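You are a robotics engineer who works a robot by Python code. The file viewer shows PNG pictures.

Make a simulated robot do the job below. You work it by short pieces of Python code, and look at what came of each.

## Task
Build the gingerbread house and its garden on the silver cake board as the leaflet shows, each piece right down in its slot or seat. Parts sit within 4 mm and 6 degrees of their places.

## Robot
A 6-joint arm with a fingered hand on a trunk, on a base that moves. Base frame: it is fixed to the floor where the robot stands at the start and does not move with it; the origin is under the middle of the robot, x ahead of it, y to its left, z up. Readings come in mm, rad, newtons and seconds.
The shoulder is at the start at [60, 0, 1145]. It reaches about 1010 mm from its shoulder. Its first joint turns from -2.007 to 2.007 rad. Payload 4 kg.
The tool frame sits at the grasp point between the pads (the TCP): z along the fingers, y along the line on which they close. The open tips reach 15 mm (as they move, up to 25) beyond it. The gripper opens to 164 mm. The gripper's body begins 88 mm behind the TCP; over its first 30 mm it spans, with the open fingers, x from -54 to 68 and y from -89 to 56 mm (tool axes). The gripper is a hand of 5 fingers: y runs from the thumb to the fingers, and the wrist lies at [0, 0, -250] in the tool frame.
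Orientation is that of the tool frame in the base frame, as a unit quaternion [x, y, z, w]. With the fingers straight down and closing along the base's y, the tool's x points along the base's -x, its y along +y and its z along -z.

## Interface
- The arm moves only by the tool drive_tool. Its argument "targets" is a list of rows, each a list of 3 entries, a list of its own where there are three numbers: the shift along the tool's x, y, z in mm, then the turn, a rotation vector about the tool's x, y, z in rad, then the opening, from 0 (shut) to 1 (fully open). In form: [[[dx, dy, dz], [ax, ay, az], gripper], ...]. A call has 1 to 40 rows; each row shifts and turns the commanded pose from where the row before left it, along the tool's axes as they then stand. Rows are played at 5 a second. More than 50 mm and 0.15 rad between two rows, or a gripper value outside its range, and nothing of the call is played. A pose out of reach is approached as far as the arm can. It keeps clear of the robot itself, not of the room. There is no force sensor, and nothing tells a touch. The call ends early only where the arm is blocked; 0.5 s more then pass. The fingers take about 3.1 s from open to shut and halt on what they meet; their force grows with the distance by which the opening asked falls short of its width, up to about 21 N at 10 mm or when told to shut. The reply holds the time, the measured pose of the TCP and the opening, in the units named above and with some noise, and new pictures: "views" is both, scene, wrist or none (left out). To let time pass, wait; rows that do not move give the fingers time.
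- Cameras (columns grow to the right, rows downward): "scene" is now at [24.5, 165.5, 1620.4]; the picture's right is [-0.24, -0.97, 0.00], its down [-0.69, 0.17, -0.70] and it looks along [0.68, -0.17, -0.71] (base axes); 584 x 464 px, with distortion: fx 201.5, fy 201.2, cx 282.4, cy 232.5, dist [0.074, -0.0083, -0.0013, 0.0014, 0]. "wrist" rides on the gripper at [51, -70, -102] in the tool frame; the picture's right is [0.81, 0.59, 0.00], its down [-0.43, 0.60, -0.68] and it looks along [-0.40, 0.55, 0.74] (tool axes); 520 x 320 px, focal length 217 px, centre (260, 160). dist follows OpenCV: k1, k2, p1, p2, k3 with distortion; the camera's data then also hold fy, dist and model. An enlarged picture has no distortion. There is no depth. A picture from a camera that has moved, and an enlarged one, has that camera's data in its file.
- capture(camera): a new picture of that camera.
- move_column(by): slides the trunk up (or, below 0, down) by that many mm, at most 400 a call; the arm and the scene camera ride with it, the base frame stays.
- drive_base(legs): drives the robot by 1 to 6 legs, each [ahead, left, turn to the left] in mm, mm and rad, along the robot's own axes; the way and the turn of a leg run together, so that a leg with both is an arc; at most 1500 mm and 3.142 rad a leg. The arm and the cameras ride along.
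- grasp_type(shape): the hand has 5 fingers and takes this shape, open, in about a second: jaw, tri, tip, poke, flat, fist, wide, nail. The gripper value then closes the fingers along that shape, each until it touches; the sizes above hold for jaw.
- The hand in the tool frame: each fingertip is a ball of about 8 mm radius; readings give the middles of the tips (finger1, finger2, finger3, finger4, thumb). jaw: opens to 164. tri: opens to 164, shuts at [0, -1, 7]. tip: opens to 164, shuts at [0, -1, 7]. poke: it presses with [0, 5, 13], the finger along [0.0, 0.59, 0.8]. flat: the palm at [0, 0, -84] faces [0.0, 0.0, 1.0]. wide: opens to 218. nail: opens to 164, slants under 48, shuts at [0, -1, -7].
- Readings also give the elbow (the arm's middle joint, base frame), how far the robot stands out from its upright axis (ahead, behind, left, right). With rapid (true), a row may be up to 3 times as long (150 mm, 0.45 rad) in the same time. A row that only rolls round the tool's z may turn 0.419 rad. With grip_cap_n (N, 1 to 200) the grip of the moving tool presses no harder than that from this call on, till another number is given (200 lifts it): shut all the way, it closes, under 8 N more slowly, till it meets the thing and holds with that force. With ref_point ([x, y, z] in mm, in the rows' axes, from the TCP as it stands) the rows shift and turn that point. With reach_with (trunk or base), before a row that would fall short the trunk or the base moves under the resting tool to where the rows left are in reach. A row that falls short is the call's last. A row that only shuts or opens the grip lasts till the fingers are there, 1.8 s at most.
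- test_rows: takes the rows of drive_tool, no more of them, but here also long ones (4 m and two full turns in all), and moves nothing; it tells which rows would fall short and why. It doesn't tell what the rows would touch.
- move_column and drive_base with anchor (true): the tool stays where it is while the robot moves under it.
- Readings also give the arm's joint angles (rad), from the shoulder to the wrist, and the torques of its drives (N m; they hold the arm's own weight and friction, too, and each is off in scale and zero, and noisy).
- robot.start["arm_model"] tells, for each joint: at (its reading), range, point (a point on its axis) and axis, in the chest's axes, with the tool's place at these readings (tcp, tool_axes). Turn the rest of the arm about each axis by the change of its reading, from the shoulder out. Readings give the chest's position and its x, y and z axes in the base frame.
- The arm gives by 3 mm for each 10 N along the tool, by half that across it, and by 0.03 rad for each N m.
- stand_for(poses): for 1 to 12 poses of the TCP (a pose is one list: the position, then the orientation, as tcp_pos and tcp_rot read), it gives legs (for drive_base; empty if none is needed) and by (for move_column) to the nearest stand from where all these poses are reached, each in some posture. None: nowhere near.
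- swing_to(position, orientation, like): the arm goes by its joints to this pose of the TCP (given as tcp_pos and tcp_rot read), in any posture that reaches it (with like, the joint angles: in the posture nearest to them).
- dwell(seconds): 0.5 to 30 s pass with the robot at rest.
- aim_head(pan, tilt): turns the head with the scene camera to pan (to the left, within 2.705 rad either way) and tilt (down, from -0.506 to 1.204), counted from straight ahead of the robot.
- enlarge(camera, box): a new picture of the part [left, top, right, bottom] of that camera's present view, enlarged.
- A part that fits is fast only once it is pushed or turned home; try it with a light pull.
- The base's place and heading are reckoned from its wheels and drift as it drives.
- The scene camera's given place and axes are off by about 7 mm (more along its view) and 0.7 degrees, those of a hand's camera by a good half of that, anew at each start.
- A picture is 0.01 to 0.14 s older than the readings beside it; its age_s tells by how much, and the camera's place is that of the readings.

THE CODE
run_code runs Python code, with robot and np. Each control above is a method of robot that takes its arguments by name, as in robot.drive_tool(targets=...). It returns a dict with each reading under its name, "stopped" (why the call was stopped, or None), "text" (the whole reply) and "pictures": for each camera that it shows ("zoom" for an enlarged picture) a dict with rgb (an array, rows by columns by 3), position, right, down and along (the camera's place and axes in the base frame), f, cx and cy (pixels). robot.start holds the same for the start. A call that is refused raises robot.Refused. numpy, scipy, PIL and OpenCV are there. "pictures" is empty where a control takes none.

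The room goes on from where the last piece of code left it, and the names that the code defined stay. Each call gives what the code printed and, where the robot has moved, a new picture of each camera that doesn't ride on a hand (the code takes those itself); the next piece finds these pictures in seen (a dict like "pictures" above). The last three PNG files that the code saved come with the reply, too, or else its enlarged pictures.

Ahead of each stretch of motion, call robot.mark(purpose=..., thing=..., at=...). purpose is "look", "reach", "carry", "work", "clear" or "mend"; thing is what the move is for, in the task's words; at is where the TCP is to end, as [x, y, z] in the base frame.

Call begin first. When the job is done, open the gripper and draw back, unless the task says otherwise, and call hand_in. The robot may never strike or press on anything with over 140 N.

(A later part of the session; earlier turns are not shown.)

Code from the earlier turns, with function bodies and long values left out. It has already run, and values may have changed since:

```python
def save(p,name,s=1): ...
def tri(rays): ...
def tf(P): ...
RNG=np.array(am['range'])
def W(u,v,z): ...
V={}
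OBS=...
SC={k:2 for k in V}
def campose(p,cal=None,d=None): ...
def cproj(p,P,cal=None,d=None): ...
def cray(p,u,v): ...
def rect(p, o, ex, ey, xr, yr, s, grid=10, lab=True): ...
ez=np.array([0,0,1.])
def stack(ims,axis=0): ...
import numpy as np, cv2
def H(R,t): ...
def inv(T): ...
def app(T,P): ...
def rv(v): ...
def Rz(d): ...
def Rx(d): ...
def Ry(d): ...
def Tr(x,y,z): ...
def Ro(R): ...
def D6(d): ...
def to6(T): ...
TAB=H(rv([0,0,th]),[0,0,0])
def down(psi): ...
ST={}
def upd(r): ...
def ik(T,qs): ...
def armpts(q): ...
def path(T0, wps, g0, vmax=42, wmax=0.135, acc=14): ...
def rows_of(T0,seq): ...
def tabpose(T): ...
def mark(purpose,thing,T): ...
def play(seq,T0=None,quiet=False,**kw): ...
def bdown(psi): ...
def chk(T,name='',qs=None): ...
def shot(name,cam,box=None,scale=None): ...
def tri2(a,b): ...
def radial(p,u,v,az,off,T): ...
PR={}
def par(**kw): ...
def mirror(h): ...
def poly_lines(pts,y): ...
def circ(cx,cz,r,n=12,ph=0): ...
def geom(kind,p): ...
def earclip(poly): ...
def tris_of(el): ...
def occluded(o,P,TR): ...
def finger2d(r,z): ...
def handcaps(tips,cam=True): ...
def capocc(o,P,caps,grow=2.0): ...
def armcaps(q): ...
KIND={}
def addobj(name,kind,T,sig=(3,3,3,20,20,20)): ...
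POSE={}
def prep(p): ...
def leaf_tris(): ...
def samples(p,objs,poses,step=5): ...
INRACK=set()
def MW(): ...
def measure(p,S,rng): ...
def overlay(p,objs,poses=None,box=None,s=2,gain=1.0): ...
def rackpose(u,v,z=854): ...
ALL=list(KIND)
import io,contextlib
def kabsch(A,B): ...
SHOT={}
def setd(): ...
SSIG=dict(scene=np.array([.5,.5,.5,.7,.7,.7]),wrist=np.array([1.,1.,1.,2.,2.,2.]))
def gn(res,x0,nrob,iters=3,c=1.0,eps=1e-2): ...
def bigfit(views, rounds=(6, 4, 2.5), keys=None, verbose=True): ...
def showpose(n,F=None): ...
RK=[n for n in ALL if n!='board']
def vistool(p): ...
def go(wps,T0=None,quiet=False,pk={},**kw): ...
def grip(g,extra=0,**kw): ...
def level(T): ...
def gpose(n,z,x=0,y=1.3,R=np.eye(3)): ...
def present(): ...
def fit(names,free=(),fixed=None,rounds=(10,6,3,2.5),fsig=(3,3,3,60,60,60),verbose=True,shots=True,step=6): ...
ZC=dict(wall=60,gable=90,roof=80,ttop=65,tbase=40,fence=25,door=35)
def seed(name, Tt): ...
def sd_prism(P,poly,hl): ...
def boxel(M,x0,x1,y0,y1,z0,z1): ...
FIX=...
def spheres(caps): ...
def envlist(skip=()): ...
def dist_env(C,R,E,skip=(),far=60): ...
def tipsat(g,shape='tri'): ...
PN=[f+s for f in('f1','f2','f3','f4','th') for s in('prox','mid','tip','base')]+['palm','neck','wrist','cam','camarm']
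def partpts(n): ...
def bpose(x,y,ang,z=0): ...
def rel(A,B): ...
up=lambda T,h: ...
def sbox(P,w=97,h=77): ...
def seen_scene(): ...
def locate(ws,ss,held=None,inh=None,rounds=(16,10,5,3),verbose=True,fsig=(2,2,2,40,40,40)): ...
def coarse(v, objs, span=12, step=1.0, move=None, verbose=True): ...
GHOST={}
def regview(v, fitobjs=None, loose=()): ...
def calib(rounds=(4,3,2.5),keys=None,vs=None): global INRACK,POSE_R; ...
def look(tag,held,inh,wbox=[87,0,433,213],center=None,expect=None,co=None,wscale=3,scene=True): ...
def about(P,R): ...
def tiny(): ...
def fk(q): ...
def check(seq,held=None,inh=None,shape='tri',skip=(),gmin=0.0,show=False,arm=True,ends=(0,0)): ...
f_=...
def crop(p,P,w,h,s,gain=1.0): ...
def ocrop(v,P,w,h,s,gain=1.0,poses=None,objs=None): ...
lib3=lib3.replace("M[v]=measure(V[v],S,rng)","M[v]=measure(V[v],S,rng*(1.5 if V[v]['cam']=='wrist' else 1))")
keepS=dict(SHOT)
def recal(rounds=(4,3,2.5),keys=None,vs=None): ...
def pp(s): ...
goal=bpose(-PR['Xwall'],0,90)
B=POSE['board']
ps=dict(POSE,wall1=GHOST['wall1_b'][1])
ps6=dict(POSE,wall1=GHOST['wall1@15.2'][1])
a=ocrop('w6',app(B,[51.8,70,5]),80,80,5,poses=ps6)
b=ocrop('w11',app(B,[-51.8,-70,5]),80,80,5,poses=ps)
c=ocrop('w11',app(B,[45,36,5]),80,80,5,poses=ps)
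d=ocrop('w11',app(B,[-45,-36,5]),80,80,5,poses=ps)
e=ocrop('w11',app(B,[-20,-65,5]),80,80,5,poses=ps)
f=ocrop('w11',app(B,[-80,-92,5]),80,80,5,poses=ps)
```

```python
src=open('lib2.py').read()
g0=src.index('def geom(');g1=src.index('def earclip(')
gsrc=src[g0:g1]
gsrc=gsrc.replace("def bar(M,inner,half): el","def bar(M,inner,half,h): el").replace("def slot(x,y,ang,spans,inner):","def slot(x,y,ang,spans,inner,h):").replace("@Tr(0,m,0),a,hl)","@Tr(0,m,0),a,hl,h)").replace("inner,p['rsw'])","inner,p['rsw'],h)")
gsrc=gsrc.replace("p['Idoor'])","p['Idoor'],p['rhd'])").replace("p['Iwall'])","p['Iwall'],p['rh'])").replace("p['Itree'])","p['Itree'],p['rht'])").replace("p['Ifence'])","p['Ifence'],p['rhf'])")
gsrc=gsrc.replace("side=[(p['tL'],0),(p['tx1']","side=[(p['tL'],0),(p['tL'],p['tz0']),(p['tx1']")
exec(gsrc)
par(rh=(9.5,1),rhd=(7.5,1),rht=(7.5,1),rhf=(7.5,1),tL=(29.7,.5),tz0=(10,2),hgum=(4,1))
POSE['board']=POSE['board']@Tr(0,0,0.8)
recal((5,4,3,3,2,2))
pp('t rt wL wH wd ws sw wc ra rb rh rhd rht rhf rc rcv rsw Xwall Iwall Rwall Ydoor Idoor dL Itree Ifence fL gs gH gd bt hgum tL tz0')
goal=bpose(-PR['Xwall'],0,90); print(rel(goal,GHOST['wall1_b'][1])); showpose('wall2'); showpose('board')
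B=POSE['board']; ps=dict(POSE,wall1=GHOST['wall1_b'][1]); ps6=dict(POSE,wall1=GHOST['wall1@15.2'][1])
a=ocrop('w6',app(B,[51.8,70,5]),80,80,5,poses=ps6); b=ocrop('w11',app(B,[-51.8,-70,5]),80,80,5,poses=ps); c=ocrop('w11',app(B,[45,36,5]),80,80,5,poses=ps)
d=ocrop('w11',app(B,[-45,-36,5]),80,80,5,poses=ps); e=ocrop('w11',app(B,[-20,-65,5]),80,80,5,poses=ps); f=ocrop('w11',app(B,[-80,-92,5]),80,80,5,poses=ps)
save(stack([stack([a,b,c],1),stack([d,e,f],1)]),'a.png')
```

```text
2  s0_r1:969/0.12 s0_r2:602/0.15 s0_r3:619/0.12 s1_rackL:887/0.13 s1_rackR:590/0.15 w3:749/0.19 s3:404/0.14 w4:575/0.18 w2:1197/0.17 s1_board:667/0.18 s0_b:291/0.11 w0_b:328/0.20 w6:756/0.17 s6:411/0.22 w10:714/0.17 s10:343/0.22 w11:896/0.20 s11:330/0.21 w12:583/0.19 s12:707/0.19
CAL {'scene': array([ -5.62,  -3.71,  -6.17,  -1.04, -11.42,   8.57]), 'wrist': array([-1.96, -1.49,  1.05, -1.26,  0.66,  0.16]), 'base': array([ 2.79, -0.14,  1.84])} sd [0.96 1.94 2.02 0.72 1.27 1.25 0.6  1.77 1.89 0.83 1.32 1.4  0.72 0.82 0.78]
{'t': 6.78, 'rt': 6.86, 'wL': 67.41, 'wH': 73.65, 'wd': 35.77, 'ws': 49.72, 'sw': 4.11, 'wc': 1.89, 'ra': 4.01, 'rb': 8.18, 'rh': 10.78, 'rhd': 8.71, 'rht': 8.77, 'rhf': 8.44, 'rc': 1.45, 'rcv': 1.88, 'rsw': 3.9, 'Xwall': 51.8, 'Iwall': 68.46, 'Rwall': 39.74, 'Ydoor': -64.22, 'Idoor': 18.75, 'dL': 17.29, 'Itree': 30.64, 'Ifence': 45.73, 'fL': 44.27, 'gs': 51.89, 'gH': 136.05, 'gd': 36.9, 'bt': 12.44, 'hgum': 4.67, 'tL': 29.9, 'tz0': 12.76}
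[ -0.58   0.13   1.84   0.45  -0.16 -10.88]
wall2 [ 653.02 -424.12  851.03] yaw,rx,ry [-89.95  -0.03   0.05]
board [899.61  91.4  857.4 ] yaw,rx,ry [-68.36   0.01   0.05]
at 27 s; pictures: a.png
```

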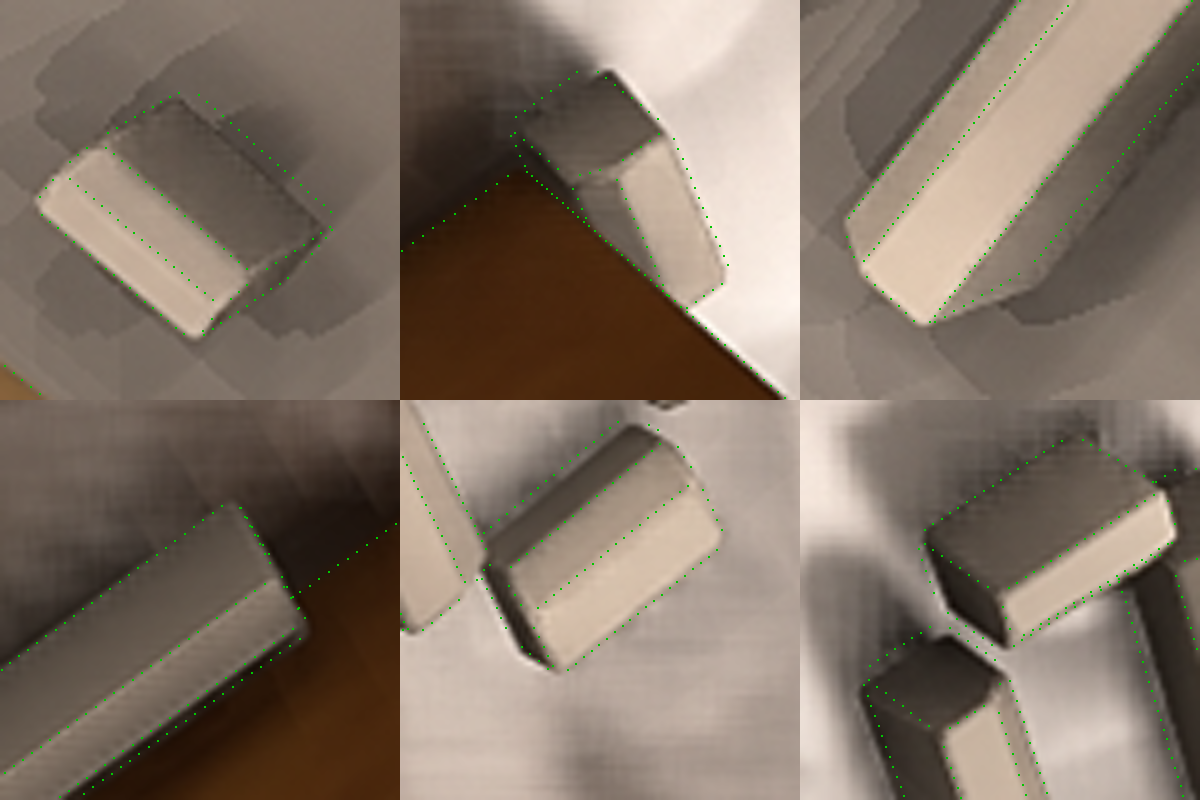

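```python
gsrc=gsrc.replace("def slot(x,y,ang,spans,inner,h):","def slot(x,y,ang,spans,inner,h,hs=None):").replace("inner,p['rsw'],h)","inner,p['rsw'],hs or h)").replace("p['Iwall'],p['rh'])","p['Iwall'],p['rh'],p['rhs'])")
exec(gsrc); par(rhs=(9.0,1.5),Iwall=(68.8,1))
recal((4,3,3,2))
pp('t rt wL wH wd ws sw wc ra rb rh rhs rhd rht rhf rc rcv rsw Xwall Iwall Rwall Ydoor Idoor dL Itree Ifence fL gs gH gd bt hgum tL tz0')
goal=bpose(-PR['Xwall'],0,90); print(rel(goal,GHOST['wall1_b'][1])); showpose('wall2'); showpose('board')
B=POSE['board']; ps=dict(POSE,wall1=GHOST['wall1_b'][1]); ps6=dict(POSE,wall1=GHOST['wall1@15.2'][1])
a=ocrop('w6',app(B,[51.8,70,5]),80,80,5,poses=ps6); b=ocrop('w11',app(B,[-51.8,-70,5]),80,80,5,poses=ps); c=ocrop('w6',app(B,[52,32,5]),160,160,2,poses=ps,gain=1.3)
save(stack([a,b,c],1),'a.png')
```

```text
2  s0_r1:969/0.12 s0_r2:602/0.15 s0_r3:619/0.12 s1_rackL:888/0.12 s1_rackR:588/0.15 w3:748/0.18 s3:404/0.14 w4:572/0.17 w2:1200/0.17 s1_board:667/0.18 s0_b:292/0.12 w0_b:330/0.20 w6:755/0.18 s6:410/0.21 w10:714/0.18 s10:342/0.21 w11:896/0.20 s11:329/0.20 w12:581/0.19 s12:708/0.19
CAL {'scene': array([ -5.62,  -3.68,  -6.07,  -1.03, -11.41,   8.56]), 'wrist': array([-1.95, -1.5 ,  1.04, -1.29,  0.71,  0.16]), 'base': array([ 2.82, -0.14,  1.83])} sd [0.97 1.94 2.03 0.72 1.27 1.25 0.6  1.77 1.89 0.83 1.32 1.4  0.72 0.82 0.79]
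{'t': 6.77, 'rt': 6.86, 'wL': 67.41, 'wH': 73.64, 'wd': 35.77, 'ws': 49.72, 'sw': 4.11, 'wc': 1.89, 'ra': 4.01, 'rb': 8.18, 'rh': 10.78, 'rhs': 10.65, 'rhd': 8.68, 'rht': 8.75, 'rhf': 8.43, 'rc': 1.45, 'rcv': 1.87, 'rsw': 3.9, 'Xwall': 51.78, 'Iwall': 68.48, 'Rwall': 39.7, 'Ydoor': -64.23, 'Idoor': 18.75, 'dL': 17.28, 'Itree': 30.64, 'Ifence': 45.7, 'fL': 44.26, 'gs': 51.89, 'gH': 136.04, 'gd': 36.91, 'bt': 12.44, 'hgum': 4.65, 'tL': 29.9, 'tz0': 12.75}
[ -0.6    0.14   1.81   0.47  -0.13 -10.85]
wall2 [ 653.01 -424.08  851.07] yaw,rx,ry [-89.95  -0.04   0.05]
board [899.58  91.38 857.46] yaw,rx,ry [-68.36   0.01   0.05]
at 27 s; pictures: a.png
```

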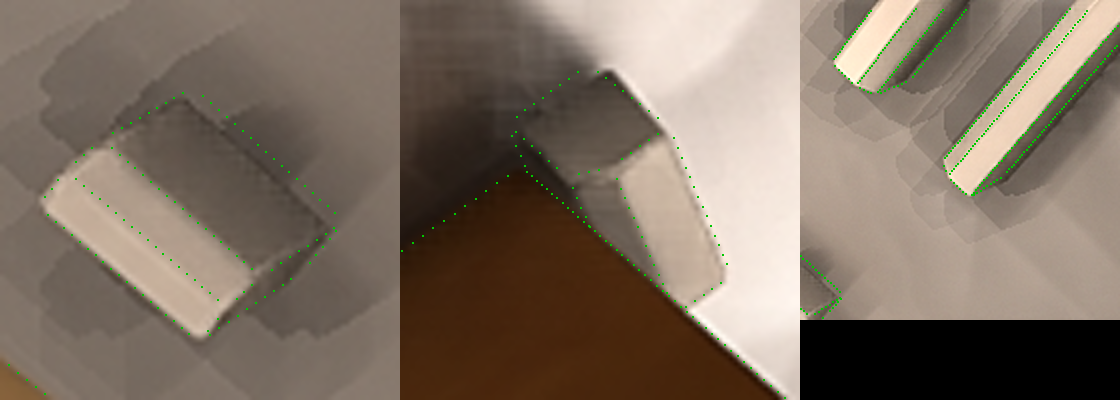

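```python
gsrc=gsrc.replace("(p['bw'],0),(-p['bw'],0)]","(p['bw'],p['bz']),(-p['bw'],p['bz'])]")
gsrc=gsrc.replace("    segs=np.concatenate(segs); ne=len(segs)","    segs=np.concatenate(segs)\n    if kind=='board': segs=segs[~(np.abs(segs[:,:,2])<1e-6).all(1)]\n    ne=len(segs)")
exec(gsrc); open('geom.py','w').write(gsrc)
POSE['board']=POSE['board']@Tr(0,0,1.75)
par(bz=(-1.0,1),bt=(13.5,2),rh=(9.0,.02),rhs=(9,.2),rhd=(7,.3),rht=(7,.3),rhf=(7,.3),hgum=(3,.4),hcane=(PR['hcane']-1.75,1))
recal((3,2.5,2))
pp('bz bt rh rhs rhd rht rhf Xwall Iwall Rwall Ydoor hgum hcane'); goal=bpose(-PR['Xwall'],0,90); print(rel(goal,GHOST['wall1_b'][1]))
POSE['wall1']=GHOST['wall1_b'][1].copy()
ZT=POSE['board'][2,3]-12; FIX['table']=boxel(TAB,425,1080,-875,675,800,ZT); FIX['rack']=boxel(TAB,468,842,-652,-167,840,POSE['wall2'][2,3])
Tv=vistool(V['w12']); G=gpose('wall2',PR['wH']-6,y=0); print('grasp offset',rel(G,Tv))
def close_at(G,Tv,cap=12,g=0):
    r=upd(robot.drive_tool(targets=rows_of(Tv,[(G,ST['g']*0.8),(G,g)]),grip_cap_n=cap)); ST['g']=g; ST['C']=G.copy()
    print('t',r['time'],'open',r['opening'],'tips',np.round(ST['tips'][[1,2,4]],1).tolist(),r['stopped'] or '')
mark('reach','side wall',G); close_at(G,Tv)
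INH=inv(G)@POSE['wall2']; goal=bpose(PR['Xwall'],0,90)
pre=goal@Tr(1.5,0,17)@Ro(rv([0,-0.04,0])); tgt=pre@inv(INH)
wps=[dict(T=up(G,55),r=25,v=25),dict(T=H(down(5),W(655,-290,1020)),r=60),dict(T=H(down(35),W(690,-110,1025)),r=70),dict(T=up(tgt,50),r=40),dict(T=tgt,v=20)]
check(path(G,wps,0),'wall2',INH); tiny()
```

```text
2  s0_r1:968/0.12 s0_r2:602/0.15 s0_r3:620/0.12 s1_rackL:886/0.12 s1_rackR:592/0.15 w3:748/0.18 s3:404/0.14 w4:573/0.17 w2:1140/0.17 s1_board:584/0.14 s0_b:259/0.11 w0_b:274/0.13 w6:664/0.15 s6:377/0.20 w10:621/0.18 s10:320/0.19 w11:797/0.19 s11:308/0.19 w12:582/0.18 s12:619/0.14
CAL {'scene': array([ -5.7 ,  -3.91,  -6.02,  -1.29, -11.44,   8.36]), 'wrist': array([-1.86, -1.49,  1.09, -1.03,  0.44,  0.06]), 'base': array([2.64, 0.02, 1.62])} sd [0.97 1.94 2.03 0.73 1.28 1.25 0.6  1.77 1.89 0.84 1.32 1.4  0.72 0.82 0.79]
{'bz': -1.78, 'bt': 14.14, 'rh': 9.0, 'rhs': 9.12, 'rhd': 7.15, 'rht': 7.17, 'rhf': 7.07, 'Xwall': 51.83, 'Iwall': 68.43, 'Rwall': 39.81, 'Ydoor': -64.2, 'hgum': 3.08, 'hcane': 15.06}
[ -0.58   0.11   0.08   0.41  -0.2  -10.75]
grasp offset [ 1.33  0.23  0.2  -3.32 -1.74  4.36]
t 29.4 open 4.8 tips [[6.1, 7.5, 5.8], [-6.2, 7.6, 7.3], [0.7, -10.0, 5.8]] 
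hand 24 rows: f1tip/tt1 24@0
arm 24 rows: shelf 31@19
joint 24 rows: j4 0.36@6, j2 0.35@7, j6 0.32@20
part 24 rows: rack 14@0, red 30@1, roof1 11@9, board 7@23
at 29 s; pictures: scene, a.png
```

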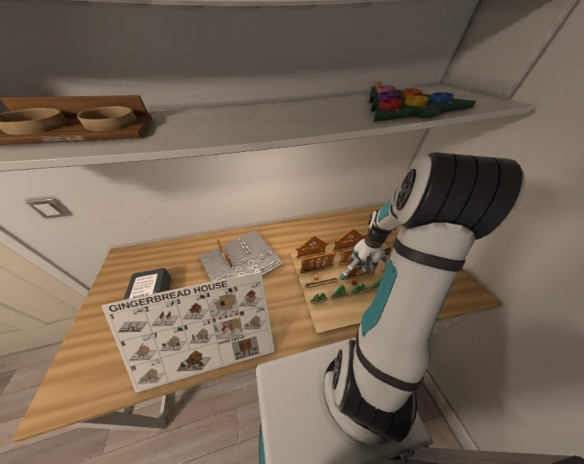

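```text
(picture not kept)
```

```python
wps=[dict(T=up(G,55),r=25,v=25),dict(T=H(down(0),W(650,-270,1010)),r=60),dict(T=H(down(25),W(685,-100,1015)),r=60),dict(T=up(tgt,45),r=40),dict(T=tgt,v=20)]
check(path(G,wps,0),'wall2',INH)
mark('carry','side wall',goal@inv(INH)); go(wps); INRACK.discard('wall2')
def report(n,goal,L=None):
    d=rel(goal,POSE[n]); print('part in goal frame',d.round(2))
    if L: print('ends',app(inv(goal)@POSE[n],[[-L,0,0],[L,0,0]]).round(2).tolist())
Tv=look(13,'wall2',INH,co=['board','wall1']); report('wall2',goal,PR['wL'])
save(overlay(V['w13'],ALL,s=1),'a.png')
```

```text
hand 26 rows: f1tip/tt1 24@0
arm 26 rows: shelf 34@21
joint 26 rows: j4 0.32@7, j2 0.46@11, j6 0.33@22
part 26 rows: rack 13@0, red 29@1, roof1 12@10, board 7@25
t 35.8 26 rows; uvz [915.2  43.3 944.3] psi 111.86 z-axis [ 0.03  0.02 -1.  ] err [ 1.9  1.4 -0.8 -7.1  4.9 -3.5] open 4.8 chest z 1144.8
  coarse w13 [0. 1. 0.] score 0.0227, at zero 0.0219, next 0.0186
  w13 wall2:276/0.19 wall1:23/0.14 board:286/0.13
  s13 wall2:74/0.28 wall1:67/0.16 board:562/0.15
  moved wall2 [ -0.4   0.4   1.5  28.1  21.2 -26.6] sd [0.1 0.1 0.1 1.1 1.7 1. ]
  shot ('scene', 35.8) [ 0.  -0.   0.2 -0.  -0.1  0.1] sd [0.5 0.5 0.4 0.6 0.5 0.4]
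  shot ('wrist', 35.8) [ 0.3 -0.8 -0.1 -1.1 -0.5 -1.5] sd [0.2 0.3 0.1 1.3 1.  0.5]
vis-cmd [ 1.6  1.5 -0.  -9.4  1.8 -4.1] vis-read [-0.3  0.1  0.8 -2.3 -3.1 -0.6]
part in goal frame [ -0.65   2.43  18.53  39.42 -16.95 -21.5 ]
ends [[-68.04, 3.91, 17.42], [66.74, 0.96, 19.64]]
at 36 s; pictures: scene, a.png
```

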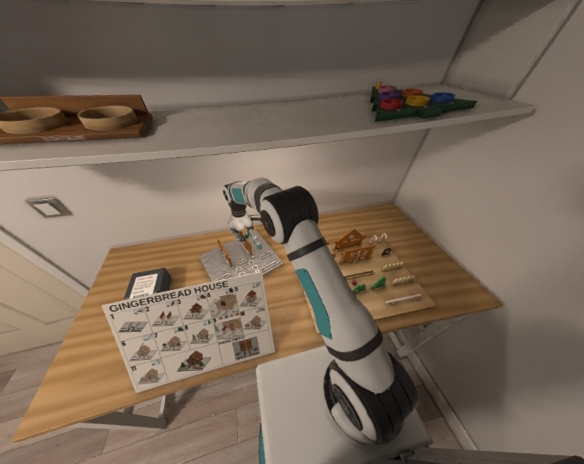

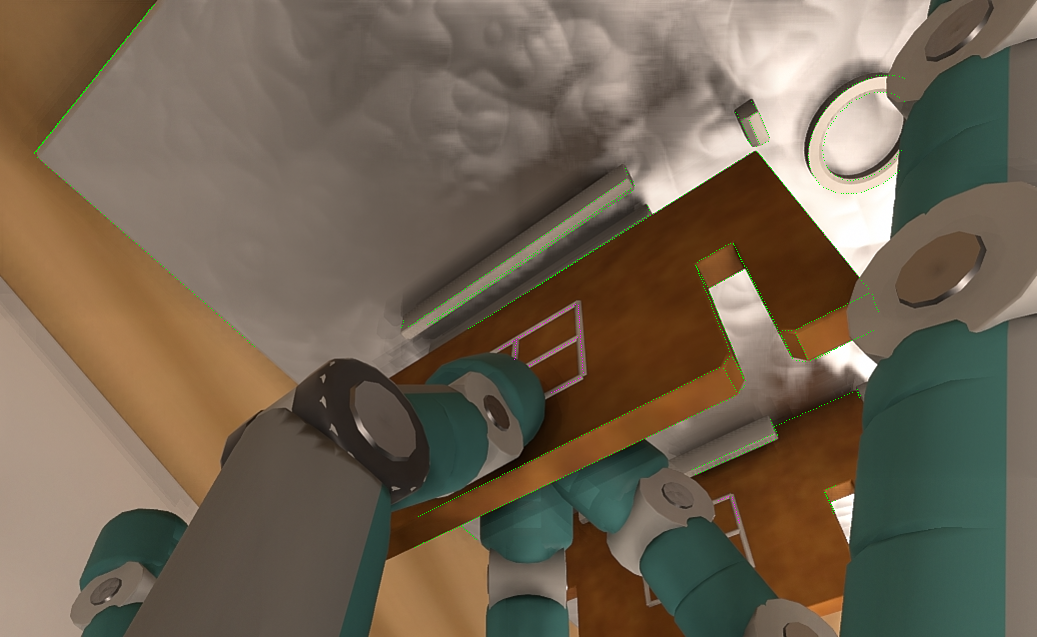

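```python
print(ST['tips'])
def tilt_in(n,goal,Tv,L,h,tilt,side=-1,off=1.8,over=0.9,zl=3.0,v=4,zend=-0.4):
    inh=inv(Tv)@POSE[n]; R=about([side*L,0,0],rv([0,side*tilt,0])); I=inv(inh)
    return [dict(T=goal@Tr(-side*off,0,h+2.5)@R@I,v=8,r=1.5),dict(T=goal@Tr(-side*off,0,zl+1)@R@I,v=v,r=1),dict(T=goal@Tr(side*over,0,zl)@R@I,v=3,r=1),
            dict(T=goal@Tr(side*over*0.8,0,1.2)@I,v=v,r=0.7),dict(T=goal@Tr(side*0.3,0,zend)@I,v=3)],inh
wps,INH=tilt_in('wall2',goal,Tv,PR['wL'],9,0.06)
mark('carry','side wall',wps[-1]['T']); go(wps,Tv)
Tv=look(14,'wall2',INH,co=['board','wall1']); report('wall2',goal,PR['wL'])
save(overlay(V['w14'],ALL,s=1),'a.png')
```

```text
[[ 95.1 -30.8   3.2]
 [  6.8   7.6   5.9]
 [ -6.2   7.1   7. ]
 [-89.5 -28.9   5.4]
 [  0.7 -10.    5.8]]
t 38.4 11 rows; uvz [918.4  43.8 927.3] psi 112.81 z-axis [ 0.03 -0.03 -1.  ] err [-1.4 -1.  -2.6  8.6  2.4  5.6] open 4.3 chest z 1144.8
  coarse w14 [-1. -1.  0.] score 0.0241, at zero 0.0210, next 0.0171
  w14 wall2:256/0.16 wall1:12/0.74 board:359/0.20
  s14 wall2:69/0.30 wall1:67/0.16 board:502/0.17
  moved wall2 [-0.2 -0.3 -0.3 -5.3  3.4 -2.8] sd [0.1 0.1 0.1 1.1 1.5 1. ]
  shot ('scene', 38.4) [-0.1 -0.   0.   0.1  0.1  0. ] sd [0.5 0.5 0.4 0.6 0.6 0.4]
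  shot ('wrist', 38.4) [-0.9 -0.3  0.2 -3.3 -0.2 -0.5] sd [0.2 0.2 0.1 1.  0.9 0.4]
vis-cmd [-1.1  0.4 -1.5  5.1 -2.2  5. ] vis-read [ 0.3  1.5  1.1 -3.6 -4.5 -0.6]
part in goal frame [ 0.72 -0.13  0.89 -9.56  0.93 -7.65]
ends [[-66.7, 0.39, 0.95], [68.13, -0.64, 0.83]]
at 38 s; pictures: scene, a.png
```

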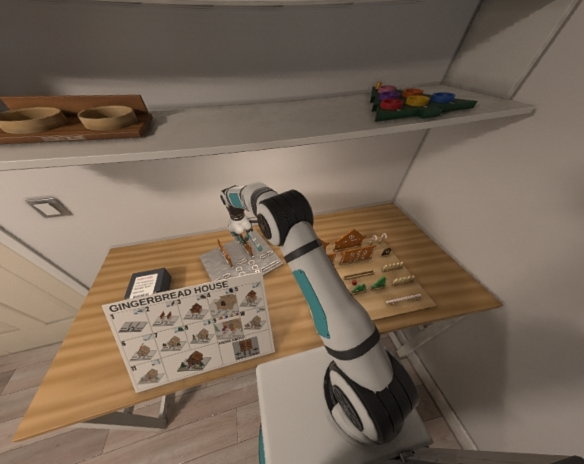

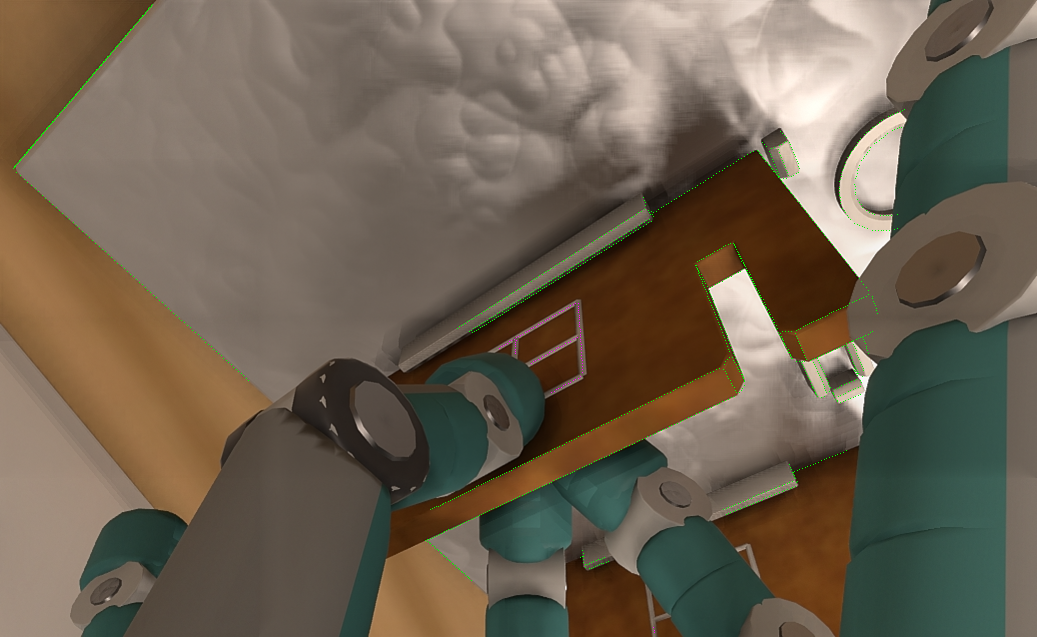

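```python
INH=inv(Tv)@POSE['wall2']; tgt=goal@Tr(-0.9,0,-0.4)@inv(INH)
mark('work','side wall',tgt); go([dict(T=tgt,v=2)],Tv)
mark('clear','side wall',up(tgt,45)); grip(0.2); print(ST['tips'][[0,3]])
def settled(tag,n,goal,L=None,wbox=[87,0,433,213],co=['board'],scene=True,fsig=(2,2,2,30,30,30)):
    w,s='w%s'%tag,'s%s'%tag; shot(w,'wrist',wbox,3)
    if scene: shot(s,'scene',sbox(app(POSE[n],[0,0,ZC.get(KIND[n],0)*0.6])),6)
    SHOT[('wrist',V[w]['pose'])]=np.zeros(6); setd(); coarse(w,co,span=6)
    fit([w]+[s]*scene,free=[n],rounds=(10,6,3,2.5),fsig=fsig); report(n,goal,L); Tv=vistool(V[w]); print('vis-cmd',rel(ST['C'],Tv).round(1)); return Tv
POSE['wall2']=goal@Tr(-0.3,0,0)
Tv=settled(15,'wall2',goal,PR['wL'],co=['board','wall1','wall2']); tiny()
```

```text
t 39.0 2 rows; uvz [916.1  43.8 925.7] psi 113.40 z-axis [ 0.03 -0.02 -1.  ] err [ 0.1 -0.1 -0.8  0.5  5.9 -2. ] open 4.3 chest z 1144.9
t 40.7 open 32.2 tips [[13.7, 19.3, 6.9], [-14.0, 19.7, 6.2], [-0.1, -24.9, 6.1]] 
[[ 110.9  -35.5   -9.2]
 [-112.4  -36.4  -11.3]]
  coarse w15 [-1. -1.  0.] score 0.0254, at zero 0.0151, next 0.0160
  w15 wall2:343/0.15 wall1:63/0.32 board:438/0.28
  s15 wall2:76/0.25 wall1:67/0.17 board:504/0.16
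  moved wall2 [-0.2 -0.1 -0.   2.2 -1.7 -5.6] sd [0.1 0.1 0.1 1.1 1.2 0.8]
  shot ('scene', 40.7) [-0.1 -0.  -0.1  0.   0.1  0. ] sd [0.5 0.5 0.4 0.6 0.6 0.4]
  shot ('wrist', 40.7) [-1.3  0.4  0.6 -2.9  0.1 -0.2] sd [0.2 0.2 0.  0.8 0.7 0.3]
part in goal frame [-0.45 -0.08 -0.01  2.22 -1.69 -5.64]
ends [[-67.87, 0.31, -0.13], [66.96, -0.46, 0.1]]
vis-cmd [ 0.1  0.5  0.5 -1.1  3.7 -1.2]
at 41 s; pictures: scene, a.png
```

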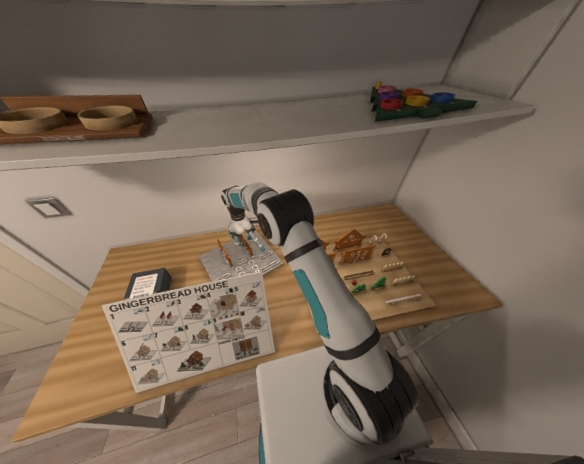

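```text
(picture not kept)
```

```python
regview('w15',['wall1','wall2','board']); regview('s15',['wall1','wall2','board']); ST['C']=Tv.copy()
for n in ('shelfFR','tray','tree','leafTR','leafTL','tableBL','tableBR'):
    X,e=tri([cray(V[k],u/SC[k],v/SC[k]) for k,(u,v) in OBS[n].items()]); print(n,tf(X),np.round(e,1))
p=shot('sfull','scene',[130,100,430,338],2); im=p['rgb'].copy()
R_,o_=campose(p); C,R,L=spheres(armcaps(ST['q']))
for c,r_ in zip(C,R):
    uv=cproj(p,c)[0]; cv2.circle(im,(int(uv[0]),int(uv[1])),int(r_*p['f']/((c-o_)@R_)[2]),(255,255,0),1)
for z in (1380,1410):
    for uv in cproj(p,app(TAB,[[805,v,z] for v in range(-300,400,10)])): cv2.circle(im,(int(uv[0]),int(uv[1])),1,(255,0,0),-1)
save(im,'a.png',1.6)
```

```text
shelfFR [ 804.25 -915.03 1399.95] [1.8 1.8]
tray [ 849.11  228.47 1424.89] [0.9 0.9]
tree [ 816.44 -399.17 1424.63] [0.9 0.9]
leafTR [ 601.12   -7.04 1101.69] [0.3 0.3]
leafTL [ 601.3   413.16 1104.34] [0.1 0.1]
tableBL [1079.98  679.86  854.98] [0.3 0.3]
tableBR [1142.49 -939.63  792.45] [0.9 0.9]
at 41 s; pictures: a.png
```

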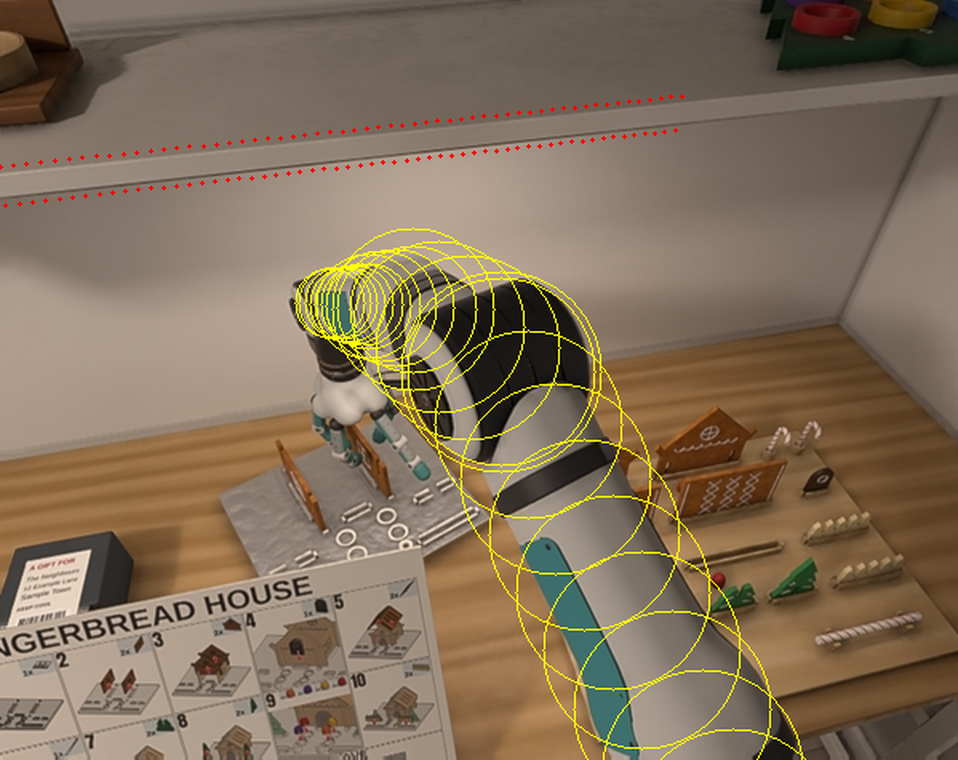

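```python
FIX['shelf']=boxel(TAB,800,1130,-950,1200,1383,1410); FIX['shelf2']=boxel(TAB,765,1130,-950,1200,1399,1425)
FIX['leaflet']=(TAB@Tr(0,203,0),np.array([(445,845),(640,845),(640,850),(460,851),(607,1102),(598,1107)],float),211)
def armcaps(q):
    A=armpts(q); f=(A[5]-A[4]); f/=np.linalg.norm(f)
    return [(A[1],A[3],56),(A[3],A[3]+f*40,62),(A[3]+f*40,A[4],54),(A[4],A[4]+f*120,48),(A[4]+f*120,A[5],43)]
_handcaps0=handcaps
def handcaps2(tips):
    C=_handcaps0(tips)
    if abs(tips[0][0])>105:
        t2=tips.copy(); t2[0]=[87,-28.5,6]; t2[3]=[-87,-28.5,6]; C2=_handcaps0(t2); C=C+C2[0:3]+C2[12:15]
    return C
PN+=['f1prox*','f1mid*','f1tip*','f4prox*','f4mid*','f4tip*']
import inspect
chk_src=r'''
def check(seq,held=None,inh=None,shape='tri',skip=(),gmin=0.0,arm=True,lim=30):
    skip=tuple(skip)+((held,) if held else ()); E=envlist(skip); q=ST['q']; hp=partpts(held) if held else None; A=[];B=[];J=[];Pp=[]
    for k,(T,g) in enumerate(seq):
        C,R,L=spheres(handcaps2(tipsat(max(g,gmin),shape))); d,w=dist_env(app(T,C),R,E,skip); i=d.argmin(); A.append((d[i],'%s/%s'%(PN[L[i]],w[i])))
        if arm:
            q,e=ik(T,q); C,R,L=spheres(armcaps(q)); d,w=dist_env(C,R,E,skip,far=99); i=d.argmin(); mg=np.minimum(q-RNG[:,0],RNG[:,1]-q); mg[2]=9
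            B.append((d[i],w[i])); J.append((mg.min() if e<1 else -9,'j%d'%(mg.argmin()+1)))
        if held:
            d,w=dist_env(app(T@inh,hp[0]),hp[1],E,skip); i=d.argmin(); Pp.append((d[i],w[i]))
    for nm,L in (('hand',A),('arm',B),('joint',J),('part',Pp)):
        if not L: continue
        runs=[]
        for k,(d,w) in enumerate(L):
            if w.endswith('-'): continue
            if runs and runs[-1][2]==w: runs[-1]=min(runs[-1],(d,k,w))
            else: runs.append((d,k,w))
        print(nm,len(seq),'rows:',', '.join(('%s %.2f@%d' if nm=='joint' else '%s %.0f@%d')%(w,d,k) for d,k,w in runs if d<dict(arm=60,joint=0.3).get(nm,lim)))
'''
exec(chk_src)
def gable_goal(s):
    a=app(POSE['wall1'],[s*PR['ws'],0,0]); b=app(POSE['wall2'],[s*PR['ws'],0,0]); x=b-a; x[2]=0; L=np.linalg.norm(x); x/=L; c=(a+b)/2; c[2]=POSE['board'][2,3]
    print('wall spacing %.2f vs %.2f'%(L,2*PR['gs'])); return H(np.array([x,np.cross(ez,x),ez]).T,c)
goal=gable_goal(1); print(rel(bpose(0,PR['ws'],0),goal))
G=gpose('gable1',88,y=0); INH=inv(G)@POSE['gable1']
wps=[dict(T=up(ST['C'],45),r=25,g=0.22),dict(T=H(down(60),W(860,-80,1020)),r=70),dict(T=G@Tr(0,0,-85),r=40),dict(T=G,v=20)]
check(path(ST['C'],wps,0.22))
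tgt=goal@Tr(0,0,82)@inv(INH)
wps2=[dict(T=up(G,35),r=20,v=25),dict(T=H(down(8),W(835,-130,1025)),r=70),dict(T=up(tgt,8),r=30),dict(T=tgt,v=15)]
check(path(G,wps2,0),'gable1',INH); check(path(tgt,[dict(T=goal@inv(INH))],0),'gable1',INH); tiny()
```

```text
wall spacing 103.59 vs 103.80
[ 0.39 -0.52  0.    0.    0.    1.24]
hand 22 rows: f2tip/wall2 10@0, thtip/gable1 16@17, f3tip/gable1 11@18, f2tip/gable1 9@21
arm 22 rows: shelf2 21@8
joint 22 rows: 
hand 14 rows: 
arm 14 rows: tb1 -33@0, leaflet -37@13
joint 14 rows: j4 -1.40@0, j6 -0.58@11
part 14 rows: rack 13@0, wall2 9@7, wall1 9@13
hand 5 rows: f1tip*/wall1 24@4
arm 5 rows: shelf 36@0
joint 5 rows: j6 0.03@0
part 5 rows: wall2 2@0, wall1 1@2
at 41 s; pictures: a.png
```

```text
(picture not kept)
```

```python
_ik0=ik
def ik(T,qs):
    q,e=_ik0(T,qs)
    if q[3]<0.02 or e>1 or abs(q[4])>2.0 or abs(q[6])>3.3:
        Tc=inv(ST['chest'])@T; w=app(Tc,[0,0,-250]); az=-np.arctan2(w[1],w[0]-60); y=Tc[:3,1]; q7=(-az-np.arctan2(y[1],y[0])+np.pi)%(2*np.pi)-np.pi
        q,e=_ik0(T,[az,0.5,0,1.8,0,0.9,q7])
    return q,e
G=gpose('gable1',80,y=0); INH=inv(G)@POSE['gable1']
wps=[dict(T=up(ST['C'],45),r=25,g=0.22),dict(T=H(down(55),W(850,-90,1015)),r=70),dict(T=G@Tr(0,0,-85),r=35),dict(T=G,v=20)]
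check(path(ST['C'],wps,0.22))
mark('reach','gable',G); go(wps)
def atgrasp(tag,n,G,co,box=[87,0,433,213]):
    w='w%s'%tag; shot(w,'wrist',box,3); SHOT[('wrist',V[w]['pose'])]=np.zeros(6); setd(); coarse(w,co,span=6)
    fit([w],rounds=(8,5,3,2.5)); Tv=vistool(V[w]); print('grasp offset',rel(G,Tv).round(1)); return Tv
Tv=atgrasp(16,'gable1',G,['gable1','roof1']); regview('w16',RK)
save(overlay(V['w16'],ALL,s=1),'a.png')
```

```text
hand 22 rows: f2tip/wall2 10@0, f4tip*/gable1 30@13, thtip/gable1 25@15, f3tip/gable1 9@18, f2tip/gable1 9@21
arm 22 rows: shelf2 26@8
joint 22 rows: 
t 45.5 22 rows; uvz [ 807.4 -263.2  931.1] psi 0.29 z-axis [-0.01  0.   -1.  ] err [-3.4 -0.6 -0.2  5.6  0.6 -3.6] open 34.6 chest z 1144.3
  coarse w16 [1. 0. 0.] score 0.0248, at zero 0.0057, next 0.0196
  w16 gable1:302/0.41 roof1:205/0.17 roof2:17/0.70
  shot ('wrist', 45.5) [-0.5 -0.6 -0.4 -1.8 -2.8 -1.1] sd [0.1 0.1 0.  0.8 0.4 0.4]
grasp offset [-2.7 -1.1 -1.1  1.7 -4.3 -1.4]
at 46 s; pictures: scene, a.png
```

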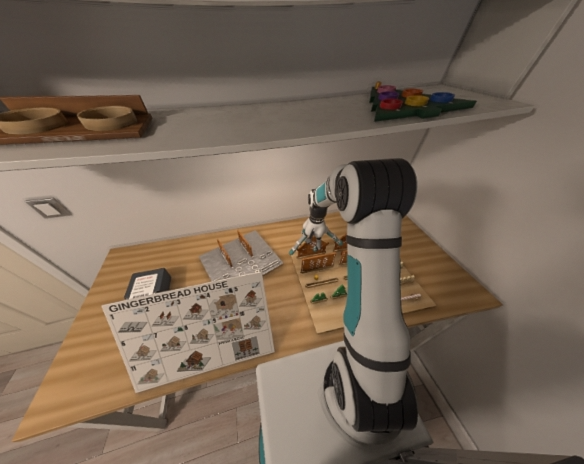

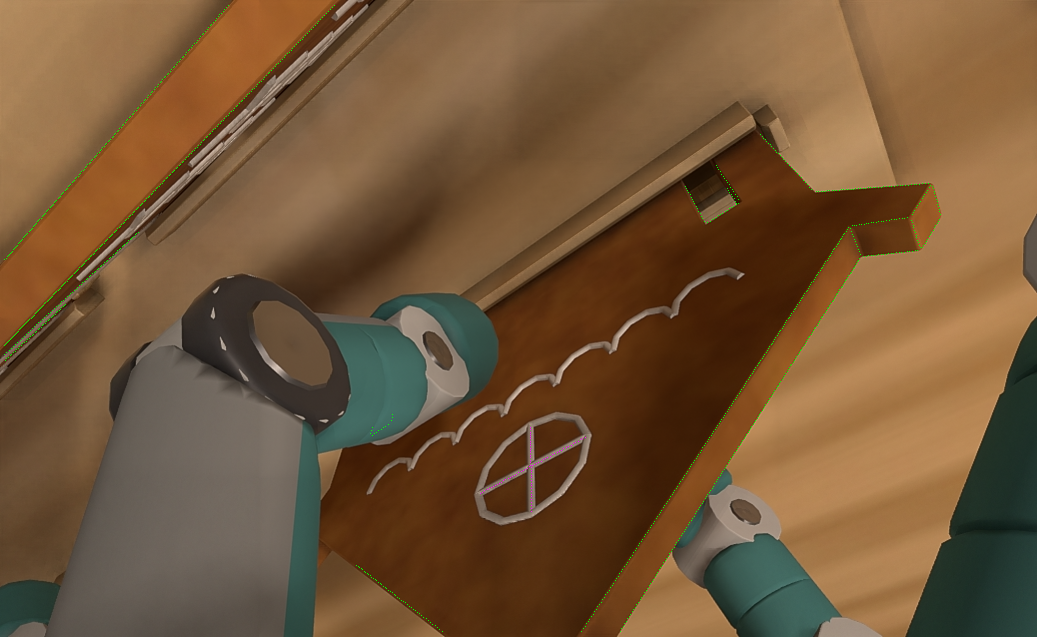

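```python
recal((3,2.5,2)); pp('gL gs gd gc gH gz0 gx1 gz1 gx2 gz2 gx3 gz3 sw t ws wH wd Xwall')
POSE['wall1']=GHOST['wall1_b'][1].copy(); POSE['wall2']=GHOST['wall2_b'][1].copy()
Tv=vistool(V['w16']); G=gpose('gable1',80,y=0); INH=inv(G)@POSE['gable1']
mark('reach','gable',G); close_at(G,Tv)
goal=gable_goal(1)
tgt=goal@Tr(0,0,83)@inv(INH)
wps2=[dict(T=up(G,35),r=20,v=25),dict(T=H(down(8),W(830,-150,1030)),r=70),dict(T=up(tgt,6),r=30),dict(T=tgt,v=15)]
seq=path(G,wps2,0); check(seq,'gable1',INH)
print(robot.test_rows(targets=rows_of(G,seq))['text']); tiny()
```

```text
2  s0_r1:968/0.13 s0_r2:602/0.16 s0_r3:620/0.12 s1_rackL:887/0.13 s1_rackR:592/0.15 w3:759/0.20 s3:447/0.15 w4:571/0.17 w2:1142/0.17 s1_board:585/0.13 s0_b:263/0.10 w0_b:271/0.13 w6:670/0.16 s6:410/0.19 w10:624/0.19 s10:353/0.18 w11:794/0.21 s11:343/0.17 w12:585/0.19 s12:620/0.13 w15:724/0.20 s15:604/0.15 w16:451/0.16
CAL {'scene': array([ -5.72,  -3.78,  -5.65,  -1.3 , -11.2 ,   8.33]), 'wrist': array([-2.14, -1.73,  1.27, -1.24,  0.13,  0.04]), 'base': array([2.57, 0.13, 1.55])} sd [0.93 1.88 2.   0.69 1.21 1.19 0.53 1.73 1.87 0.76 1.24 1.32 0.7  0.8  0.78]
{'gL': 67.61, 'gs': 52.02, 'gd': 37.28, 'gc': 2.0, 'gH': 136.26, 'gz0': 51.2, 'gx1': 80.89, 'gz1': 69.69, 'gx2': 74.78, 'gz2': 75.16, 'gx3': 67.98, 'gz3': 68.26, 'sw': 4.1, 't': 6.79, 'ws': 49.75, 'wH': 73.73, 'wd': 35.83, 'Xwall': 51.82}
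t 47.4 open 4.3 tips [[6.4, 8.0, 7.0], [-6.7, 7.5, 7.5], [-0.7, -10.1, 5.6]] 
wall spacing 103.53 vs 104.03
hand 14 rows: f4tip*/gable2 26@0
arm 14 rows: shelf2 12@8, shelf 12@9
joint 14 rows: j6 0.02@13
part 14 rows: rack 13@0, wall2 16@10, wall1 10@13
every row is in reach
fingertips at the last pose, as now bent (base frame): [[808.0, 389.0, 1029.0], [902.0, 328.0, 1015.0], [908.0, 318.0, 1015.0], [931.0, 209.0, 1029.0], [890.0, 313.0, 1016.0]]
at 47 s; pictures: scene, a.png
```

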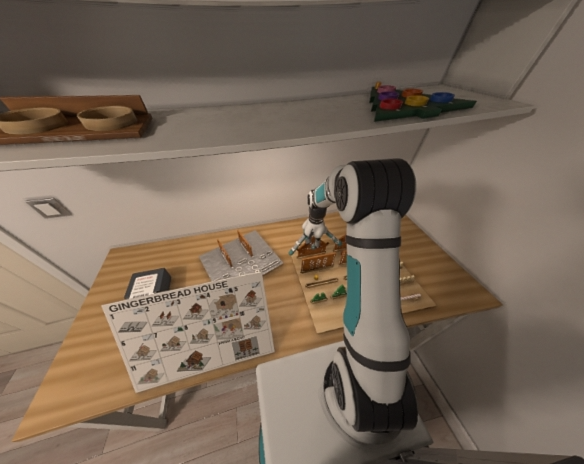

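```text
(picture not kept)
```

```python
for mid in ((900,-170,985),(930,-140,1000),(950,-120,1005)):
    wps2=[dict(T=up(G,30),r=20,v=25),dict(T=H(down(10),W(*mid)),r=60),dict(T=tgt@Tr(-125,0,-5),r=40),dict(T=tgt@Tr(-15,0,-3),r=10),dict(T=tgt,v=15)]
    seq=path(G,wps2,0); print(mid); check(seq,'gable1',INH)
q,e=ik(tgt,ST['q']); print(q,app(inv(TAB),armpts(q))[3:6]); tiny()
```

```text
(900, -170, 985)
hand 15 rows: f4tip*/gable2 26@0
arm 15 rows: shelf2 21@6, shelf 18@7
joint 15 rows: j6 -0.01@10
part 15 rows: rack 12@0, wall2 12@9, wall1 10@14
(930, -140, 1000)
hand 15 rows: f4tip*/gable2 26@0
arm 15 rows: shelf2 23@5, shelf 17@7
joint 15 rows: j6 -0.01@10
part 15 rows: rack 12@0, wall2 13@12, wall1 10@14
(950, -120, 1005)
hand 15 rows: f4tip*/gable2 26@0
arm 15 rows: shelf2 23@5, shelf 18@7
joint 15 rows: j6 -0.01@10
part 15 rows: rack 13@0, wall2 13@12, wall1 10@14
[-0.39  0.99  0.    0.75 -0.    1.4   0.02] [[ 572.47  -46.51 1304.35]
 [ 696.32    5.21 1320.06]
 [ 946.03  109.57 1271.82]]
at 47 s; pictures: a.png
```

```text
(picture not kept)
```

```python
wps2=[dict(T=up(G,30),r=20,v=25),dict(T=H(down(8),W(915,-165,988)),r=60),dict(T=H(down(18),W(955,-20,1025)),r=40),dict(T=tgt@Tr(-15,0,-3),r=10),dict(T=tgt,v=15)]
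seq=path(G,wps2,0); check(seq,'gable1',INH); tr=robot.test_rows(targets=rows_of(G,seq))['text']; print(tr[:60])
if tr.startswith('every row'):
    mark('carry','gable',goal@inv(INH)); go(wps2); INRACK.discard('gable1')
    Tv=look(17,'gable1',INH,co=['board','wall1','wall2'],center=app(goal,[0,0,90])); report('gable1',goal,PR['gs'])
    save(overlay(V['w17'],ALL,s=1),'a.png'); save(overlay(V['s17'],ALL,box=[130,80,480,380],s=3),'b.png')
```

```text
hand 14 rows: f4tip*/gable2 26@0
arm 14 rows: shelf2 20@6, shelf 13@8
joint 14 rows: j6 0.01@12
part 14 rows: rack 13@0, wall2 12@8, wall1 10@13
every row is in reach
fingertips at the last pose, as now be
t 50.8 14 rows; uvz [ 945.8  108.6 1021.5] psi 21.36 z-axis [-0. -0. -1.] err [-0.5  0.   0.3  0.2  1.7  5.9] open 4.3 chest z 1144.0
  coarse w17 [0. 2. 0.] score 0.0247, at zero 0.0106, next 0.0194
  w17 gable1:288/0.18 wall1:90/0.36 wall2:295/0.12 board:215/0.34
  s17 gable1:62/0.34 wall1:66/0.17 wall2:92/0.27 board:314/0.18
  moved gable1 [  0.2  -2.2   1.2 -15.6   0.6   1.7] sd [0.1 0.1 0.1 1.  1.  1. ]
  shot ('scene', 50.8) [-0.2  0.1 -0.   0.1 -0.  -0.3] sd [0.5 0.5 0.4 0.6 0.5 0.5]
  shot ('wrist', 50.8) [-1.3 -0.4 -0.4 -0.5 -0.6 -2.6] sd [0.1 0.1 0.1 0.6 0.5 0.3]
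vis-cmd [ 0.3 -0.8  0.2 -3.2 -2.   2.3] vis-read [ 0.8 -0.9 -0.  -3.4 -3.7 -3.6]
part in goal frame [  0.06  -2.77  84.03 -12.65  -1.36  -0.74]
ends [[-51.95, -2.73, 83.96], [52.08, -2.81, 84.1]]
at 51 s; pictures: scene, a.png, b.png
```

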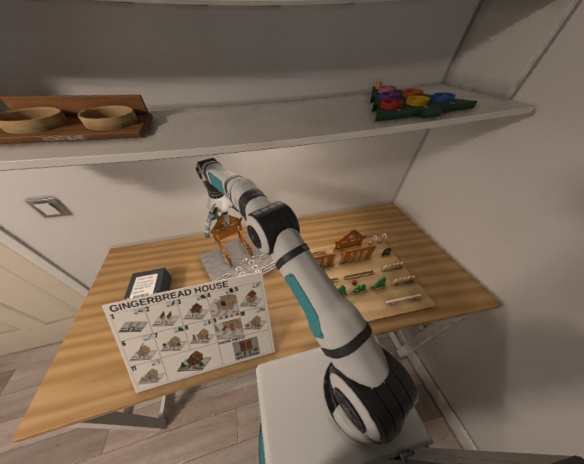

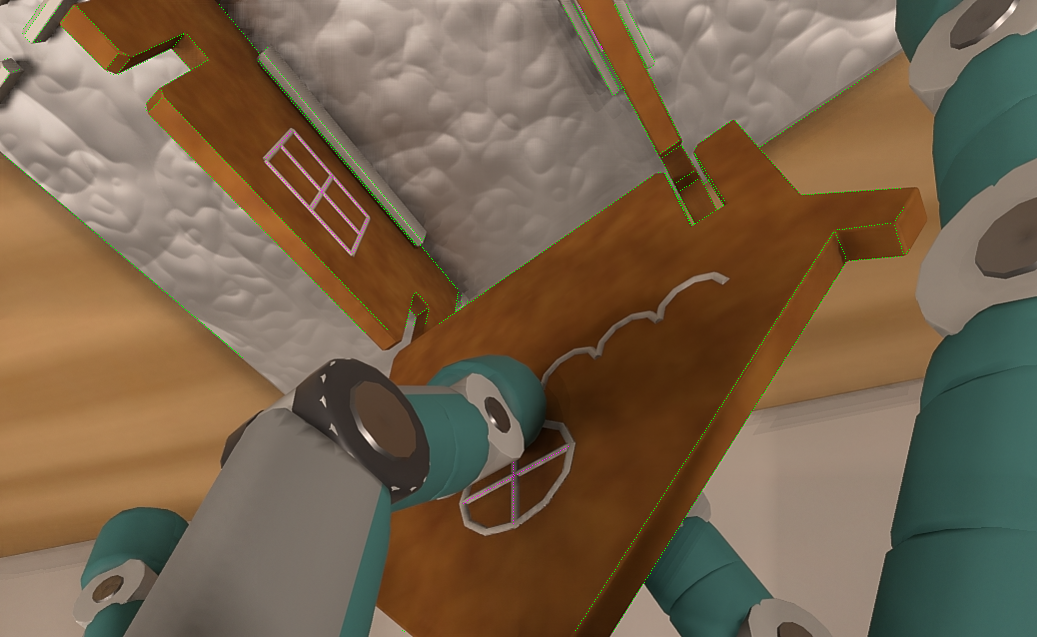

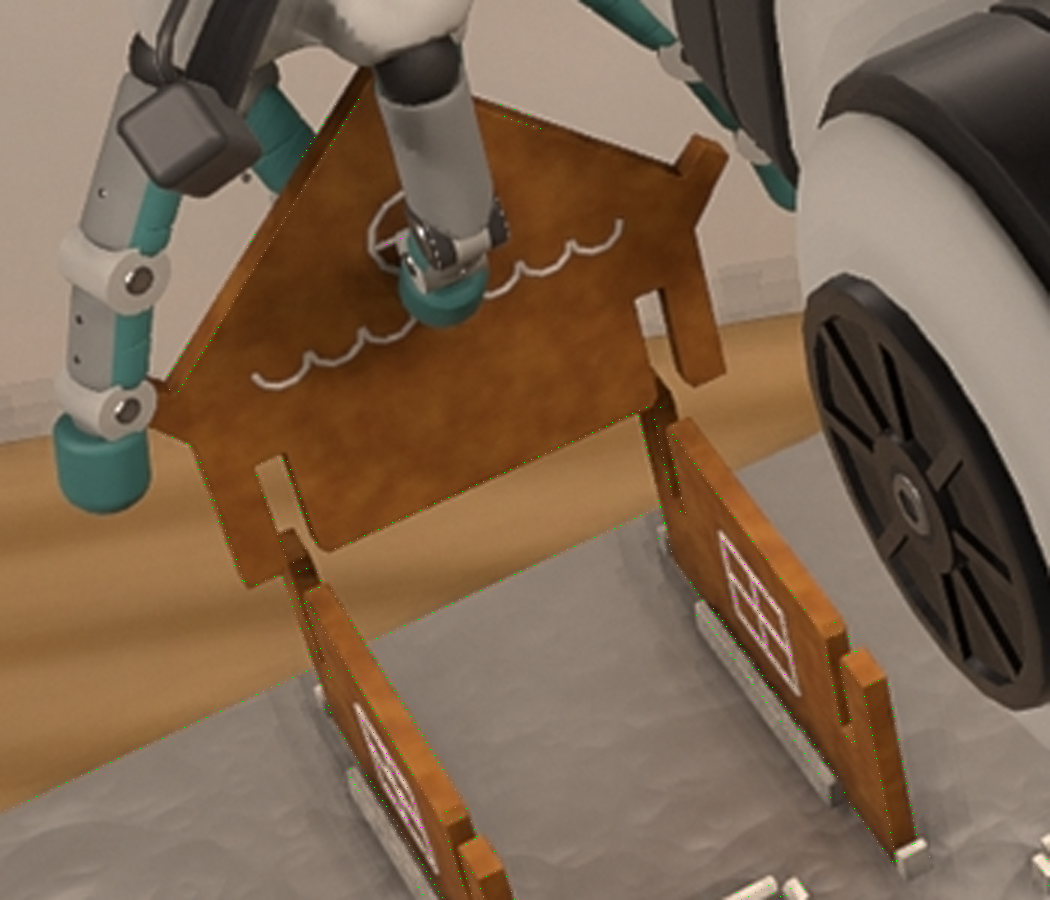

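```python
INH=inv(Tv)@POSE['gable1']; I=inv(INH)
go([dict(T=goal@Tr(0,0,77)@I,v=6,r=2),dict(T=goal@Tr(0,0,42)@I,v=10)],Tv)
Tv=look(18,'gable1',INH,co=['board','wall1','wall2'],center=app(goal,[0,0,60])); report('gable1',goal,PR['gs'])
print('slot tops',app(inv(goal)@POSE['gable1'],[[-52,0,37],[52,0,37]])); tiny()
```

```text
t 52.3 5 rows; uvz [949.1 109.7 979.6] psi 21.51 z-axis [ 0.01  0.   -1.  ] err [-1.   2.6 -0.   0.8 -1.   1.6] open 5.2 chest z 1144.0
  coarse w18 [0. 2. 0.] score 0.0265, at zero 0.0126, next 0.0211
  w18 gable1:295/0.16 wall1:70/0.32 wall2:281/0.14 board:192/0.36
  s18 gable1:56/0.35 wall1:61/0.17 wall2:60/0.34 board:347/0.18
  moved gable1 [-1.3  0.7  0.2 12.1 15.5 13.3] sd [0.1 0.1 0.2 1.3 1.  1.2]
  shot ('scene', 52.3) [-0.1  0.1  0.   0.2 -0.   0. ] sd [0.5 0.6 0.4 0.6 0.6 0.5]
  shot ('wrist', 52.3) [-1.9  0.2  0.2  0.1  0.8 -1.3] sd [0.2 0.2 0.1 0.9 0.9 0.3]
vis-cmd [-1.1  1.   0.5 -2.1 -0.6  0.3] vis-read [-0.2 -1.5  0.5 -2.9  0.3 -1.3]
part in goal frame [-0.11  1.89 41.76 13.48 14.91 12.47]
ends [[-52.11, 1.24, 42.53], [51.9, 2.55, 40.99]]
slot tops [[-51.54   0.74  79.52]
 [ 52.44   2.05  77.98]]
at 52 s; pictures: scene, a.png
```

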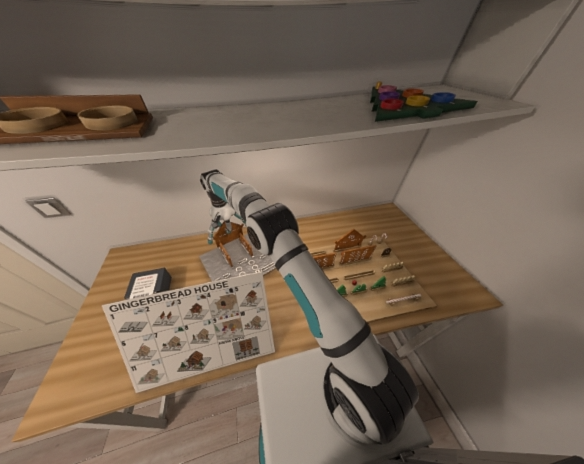

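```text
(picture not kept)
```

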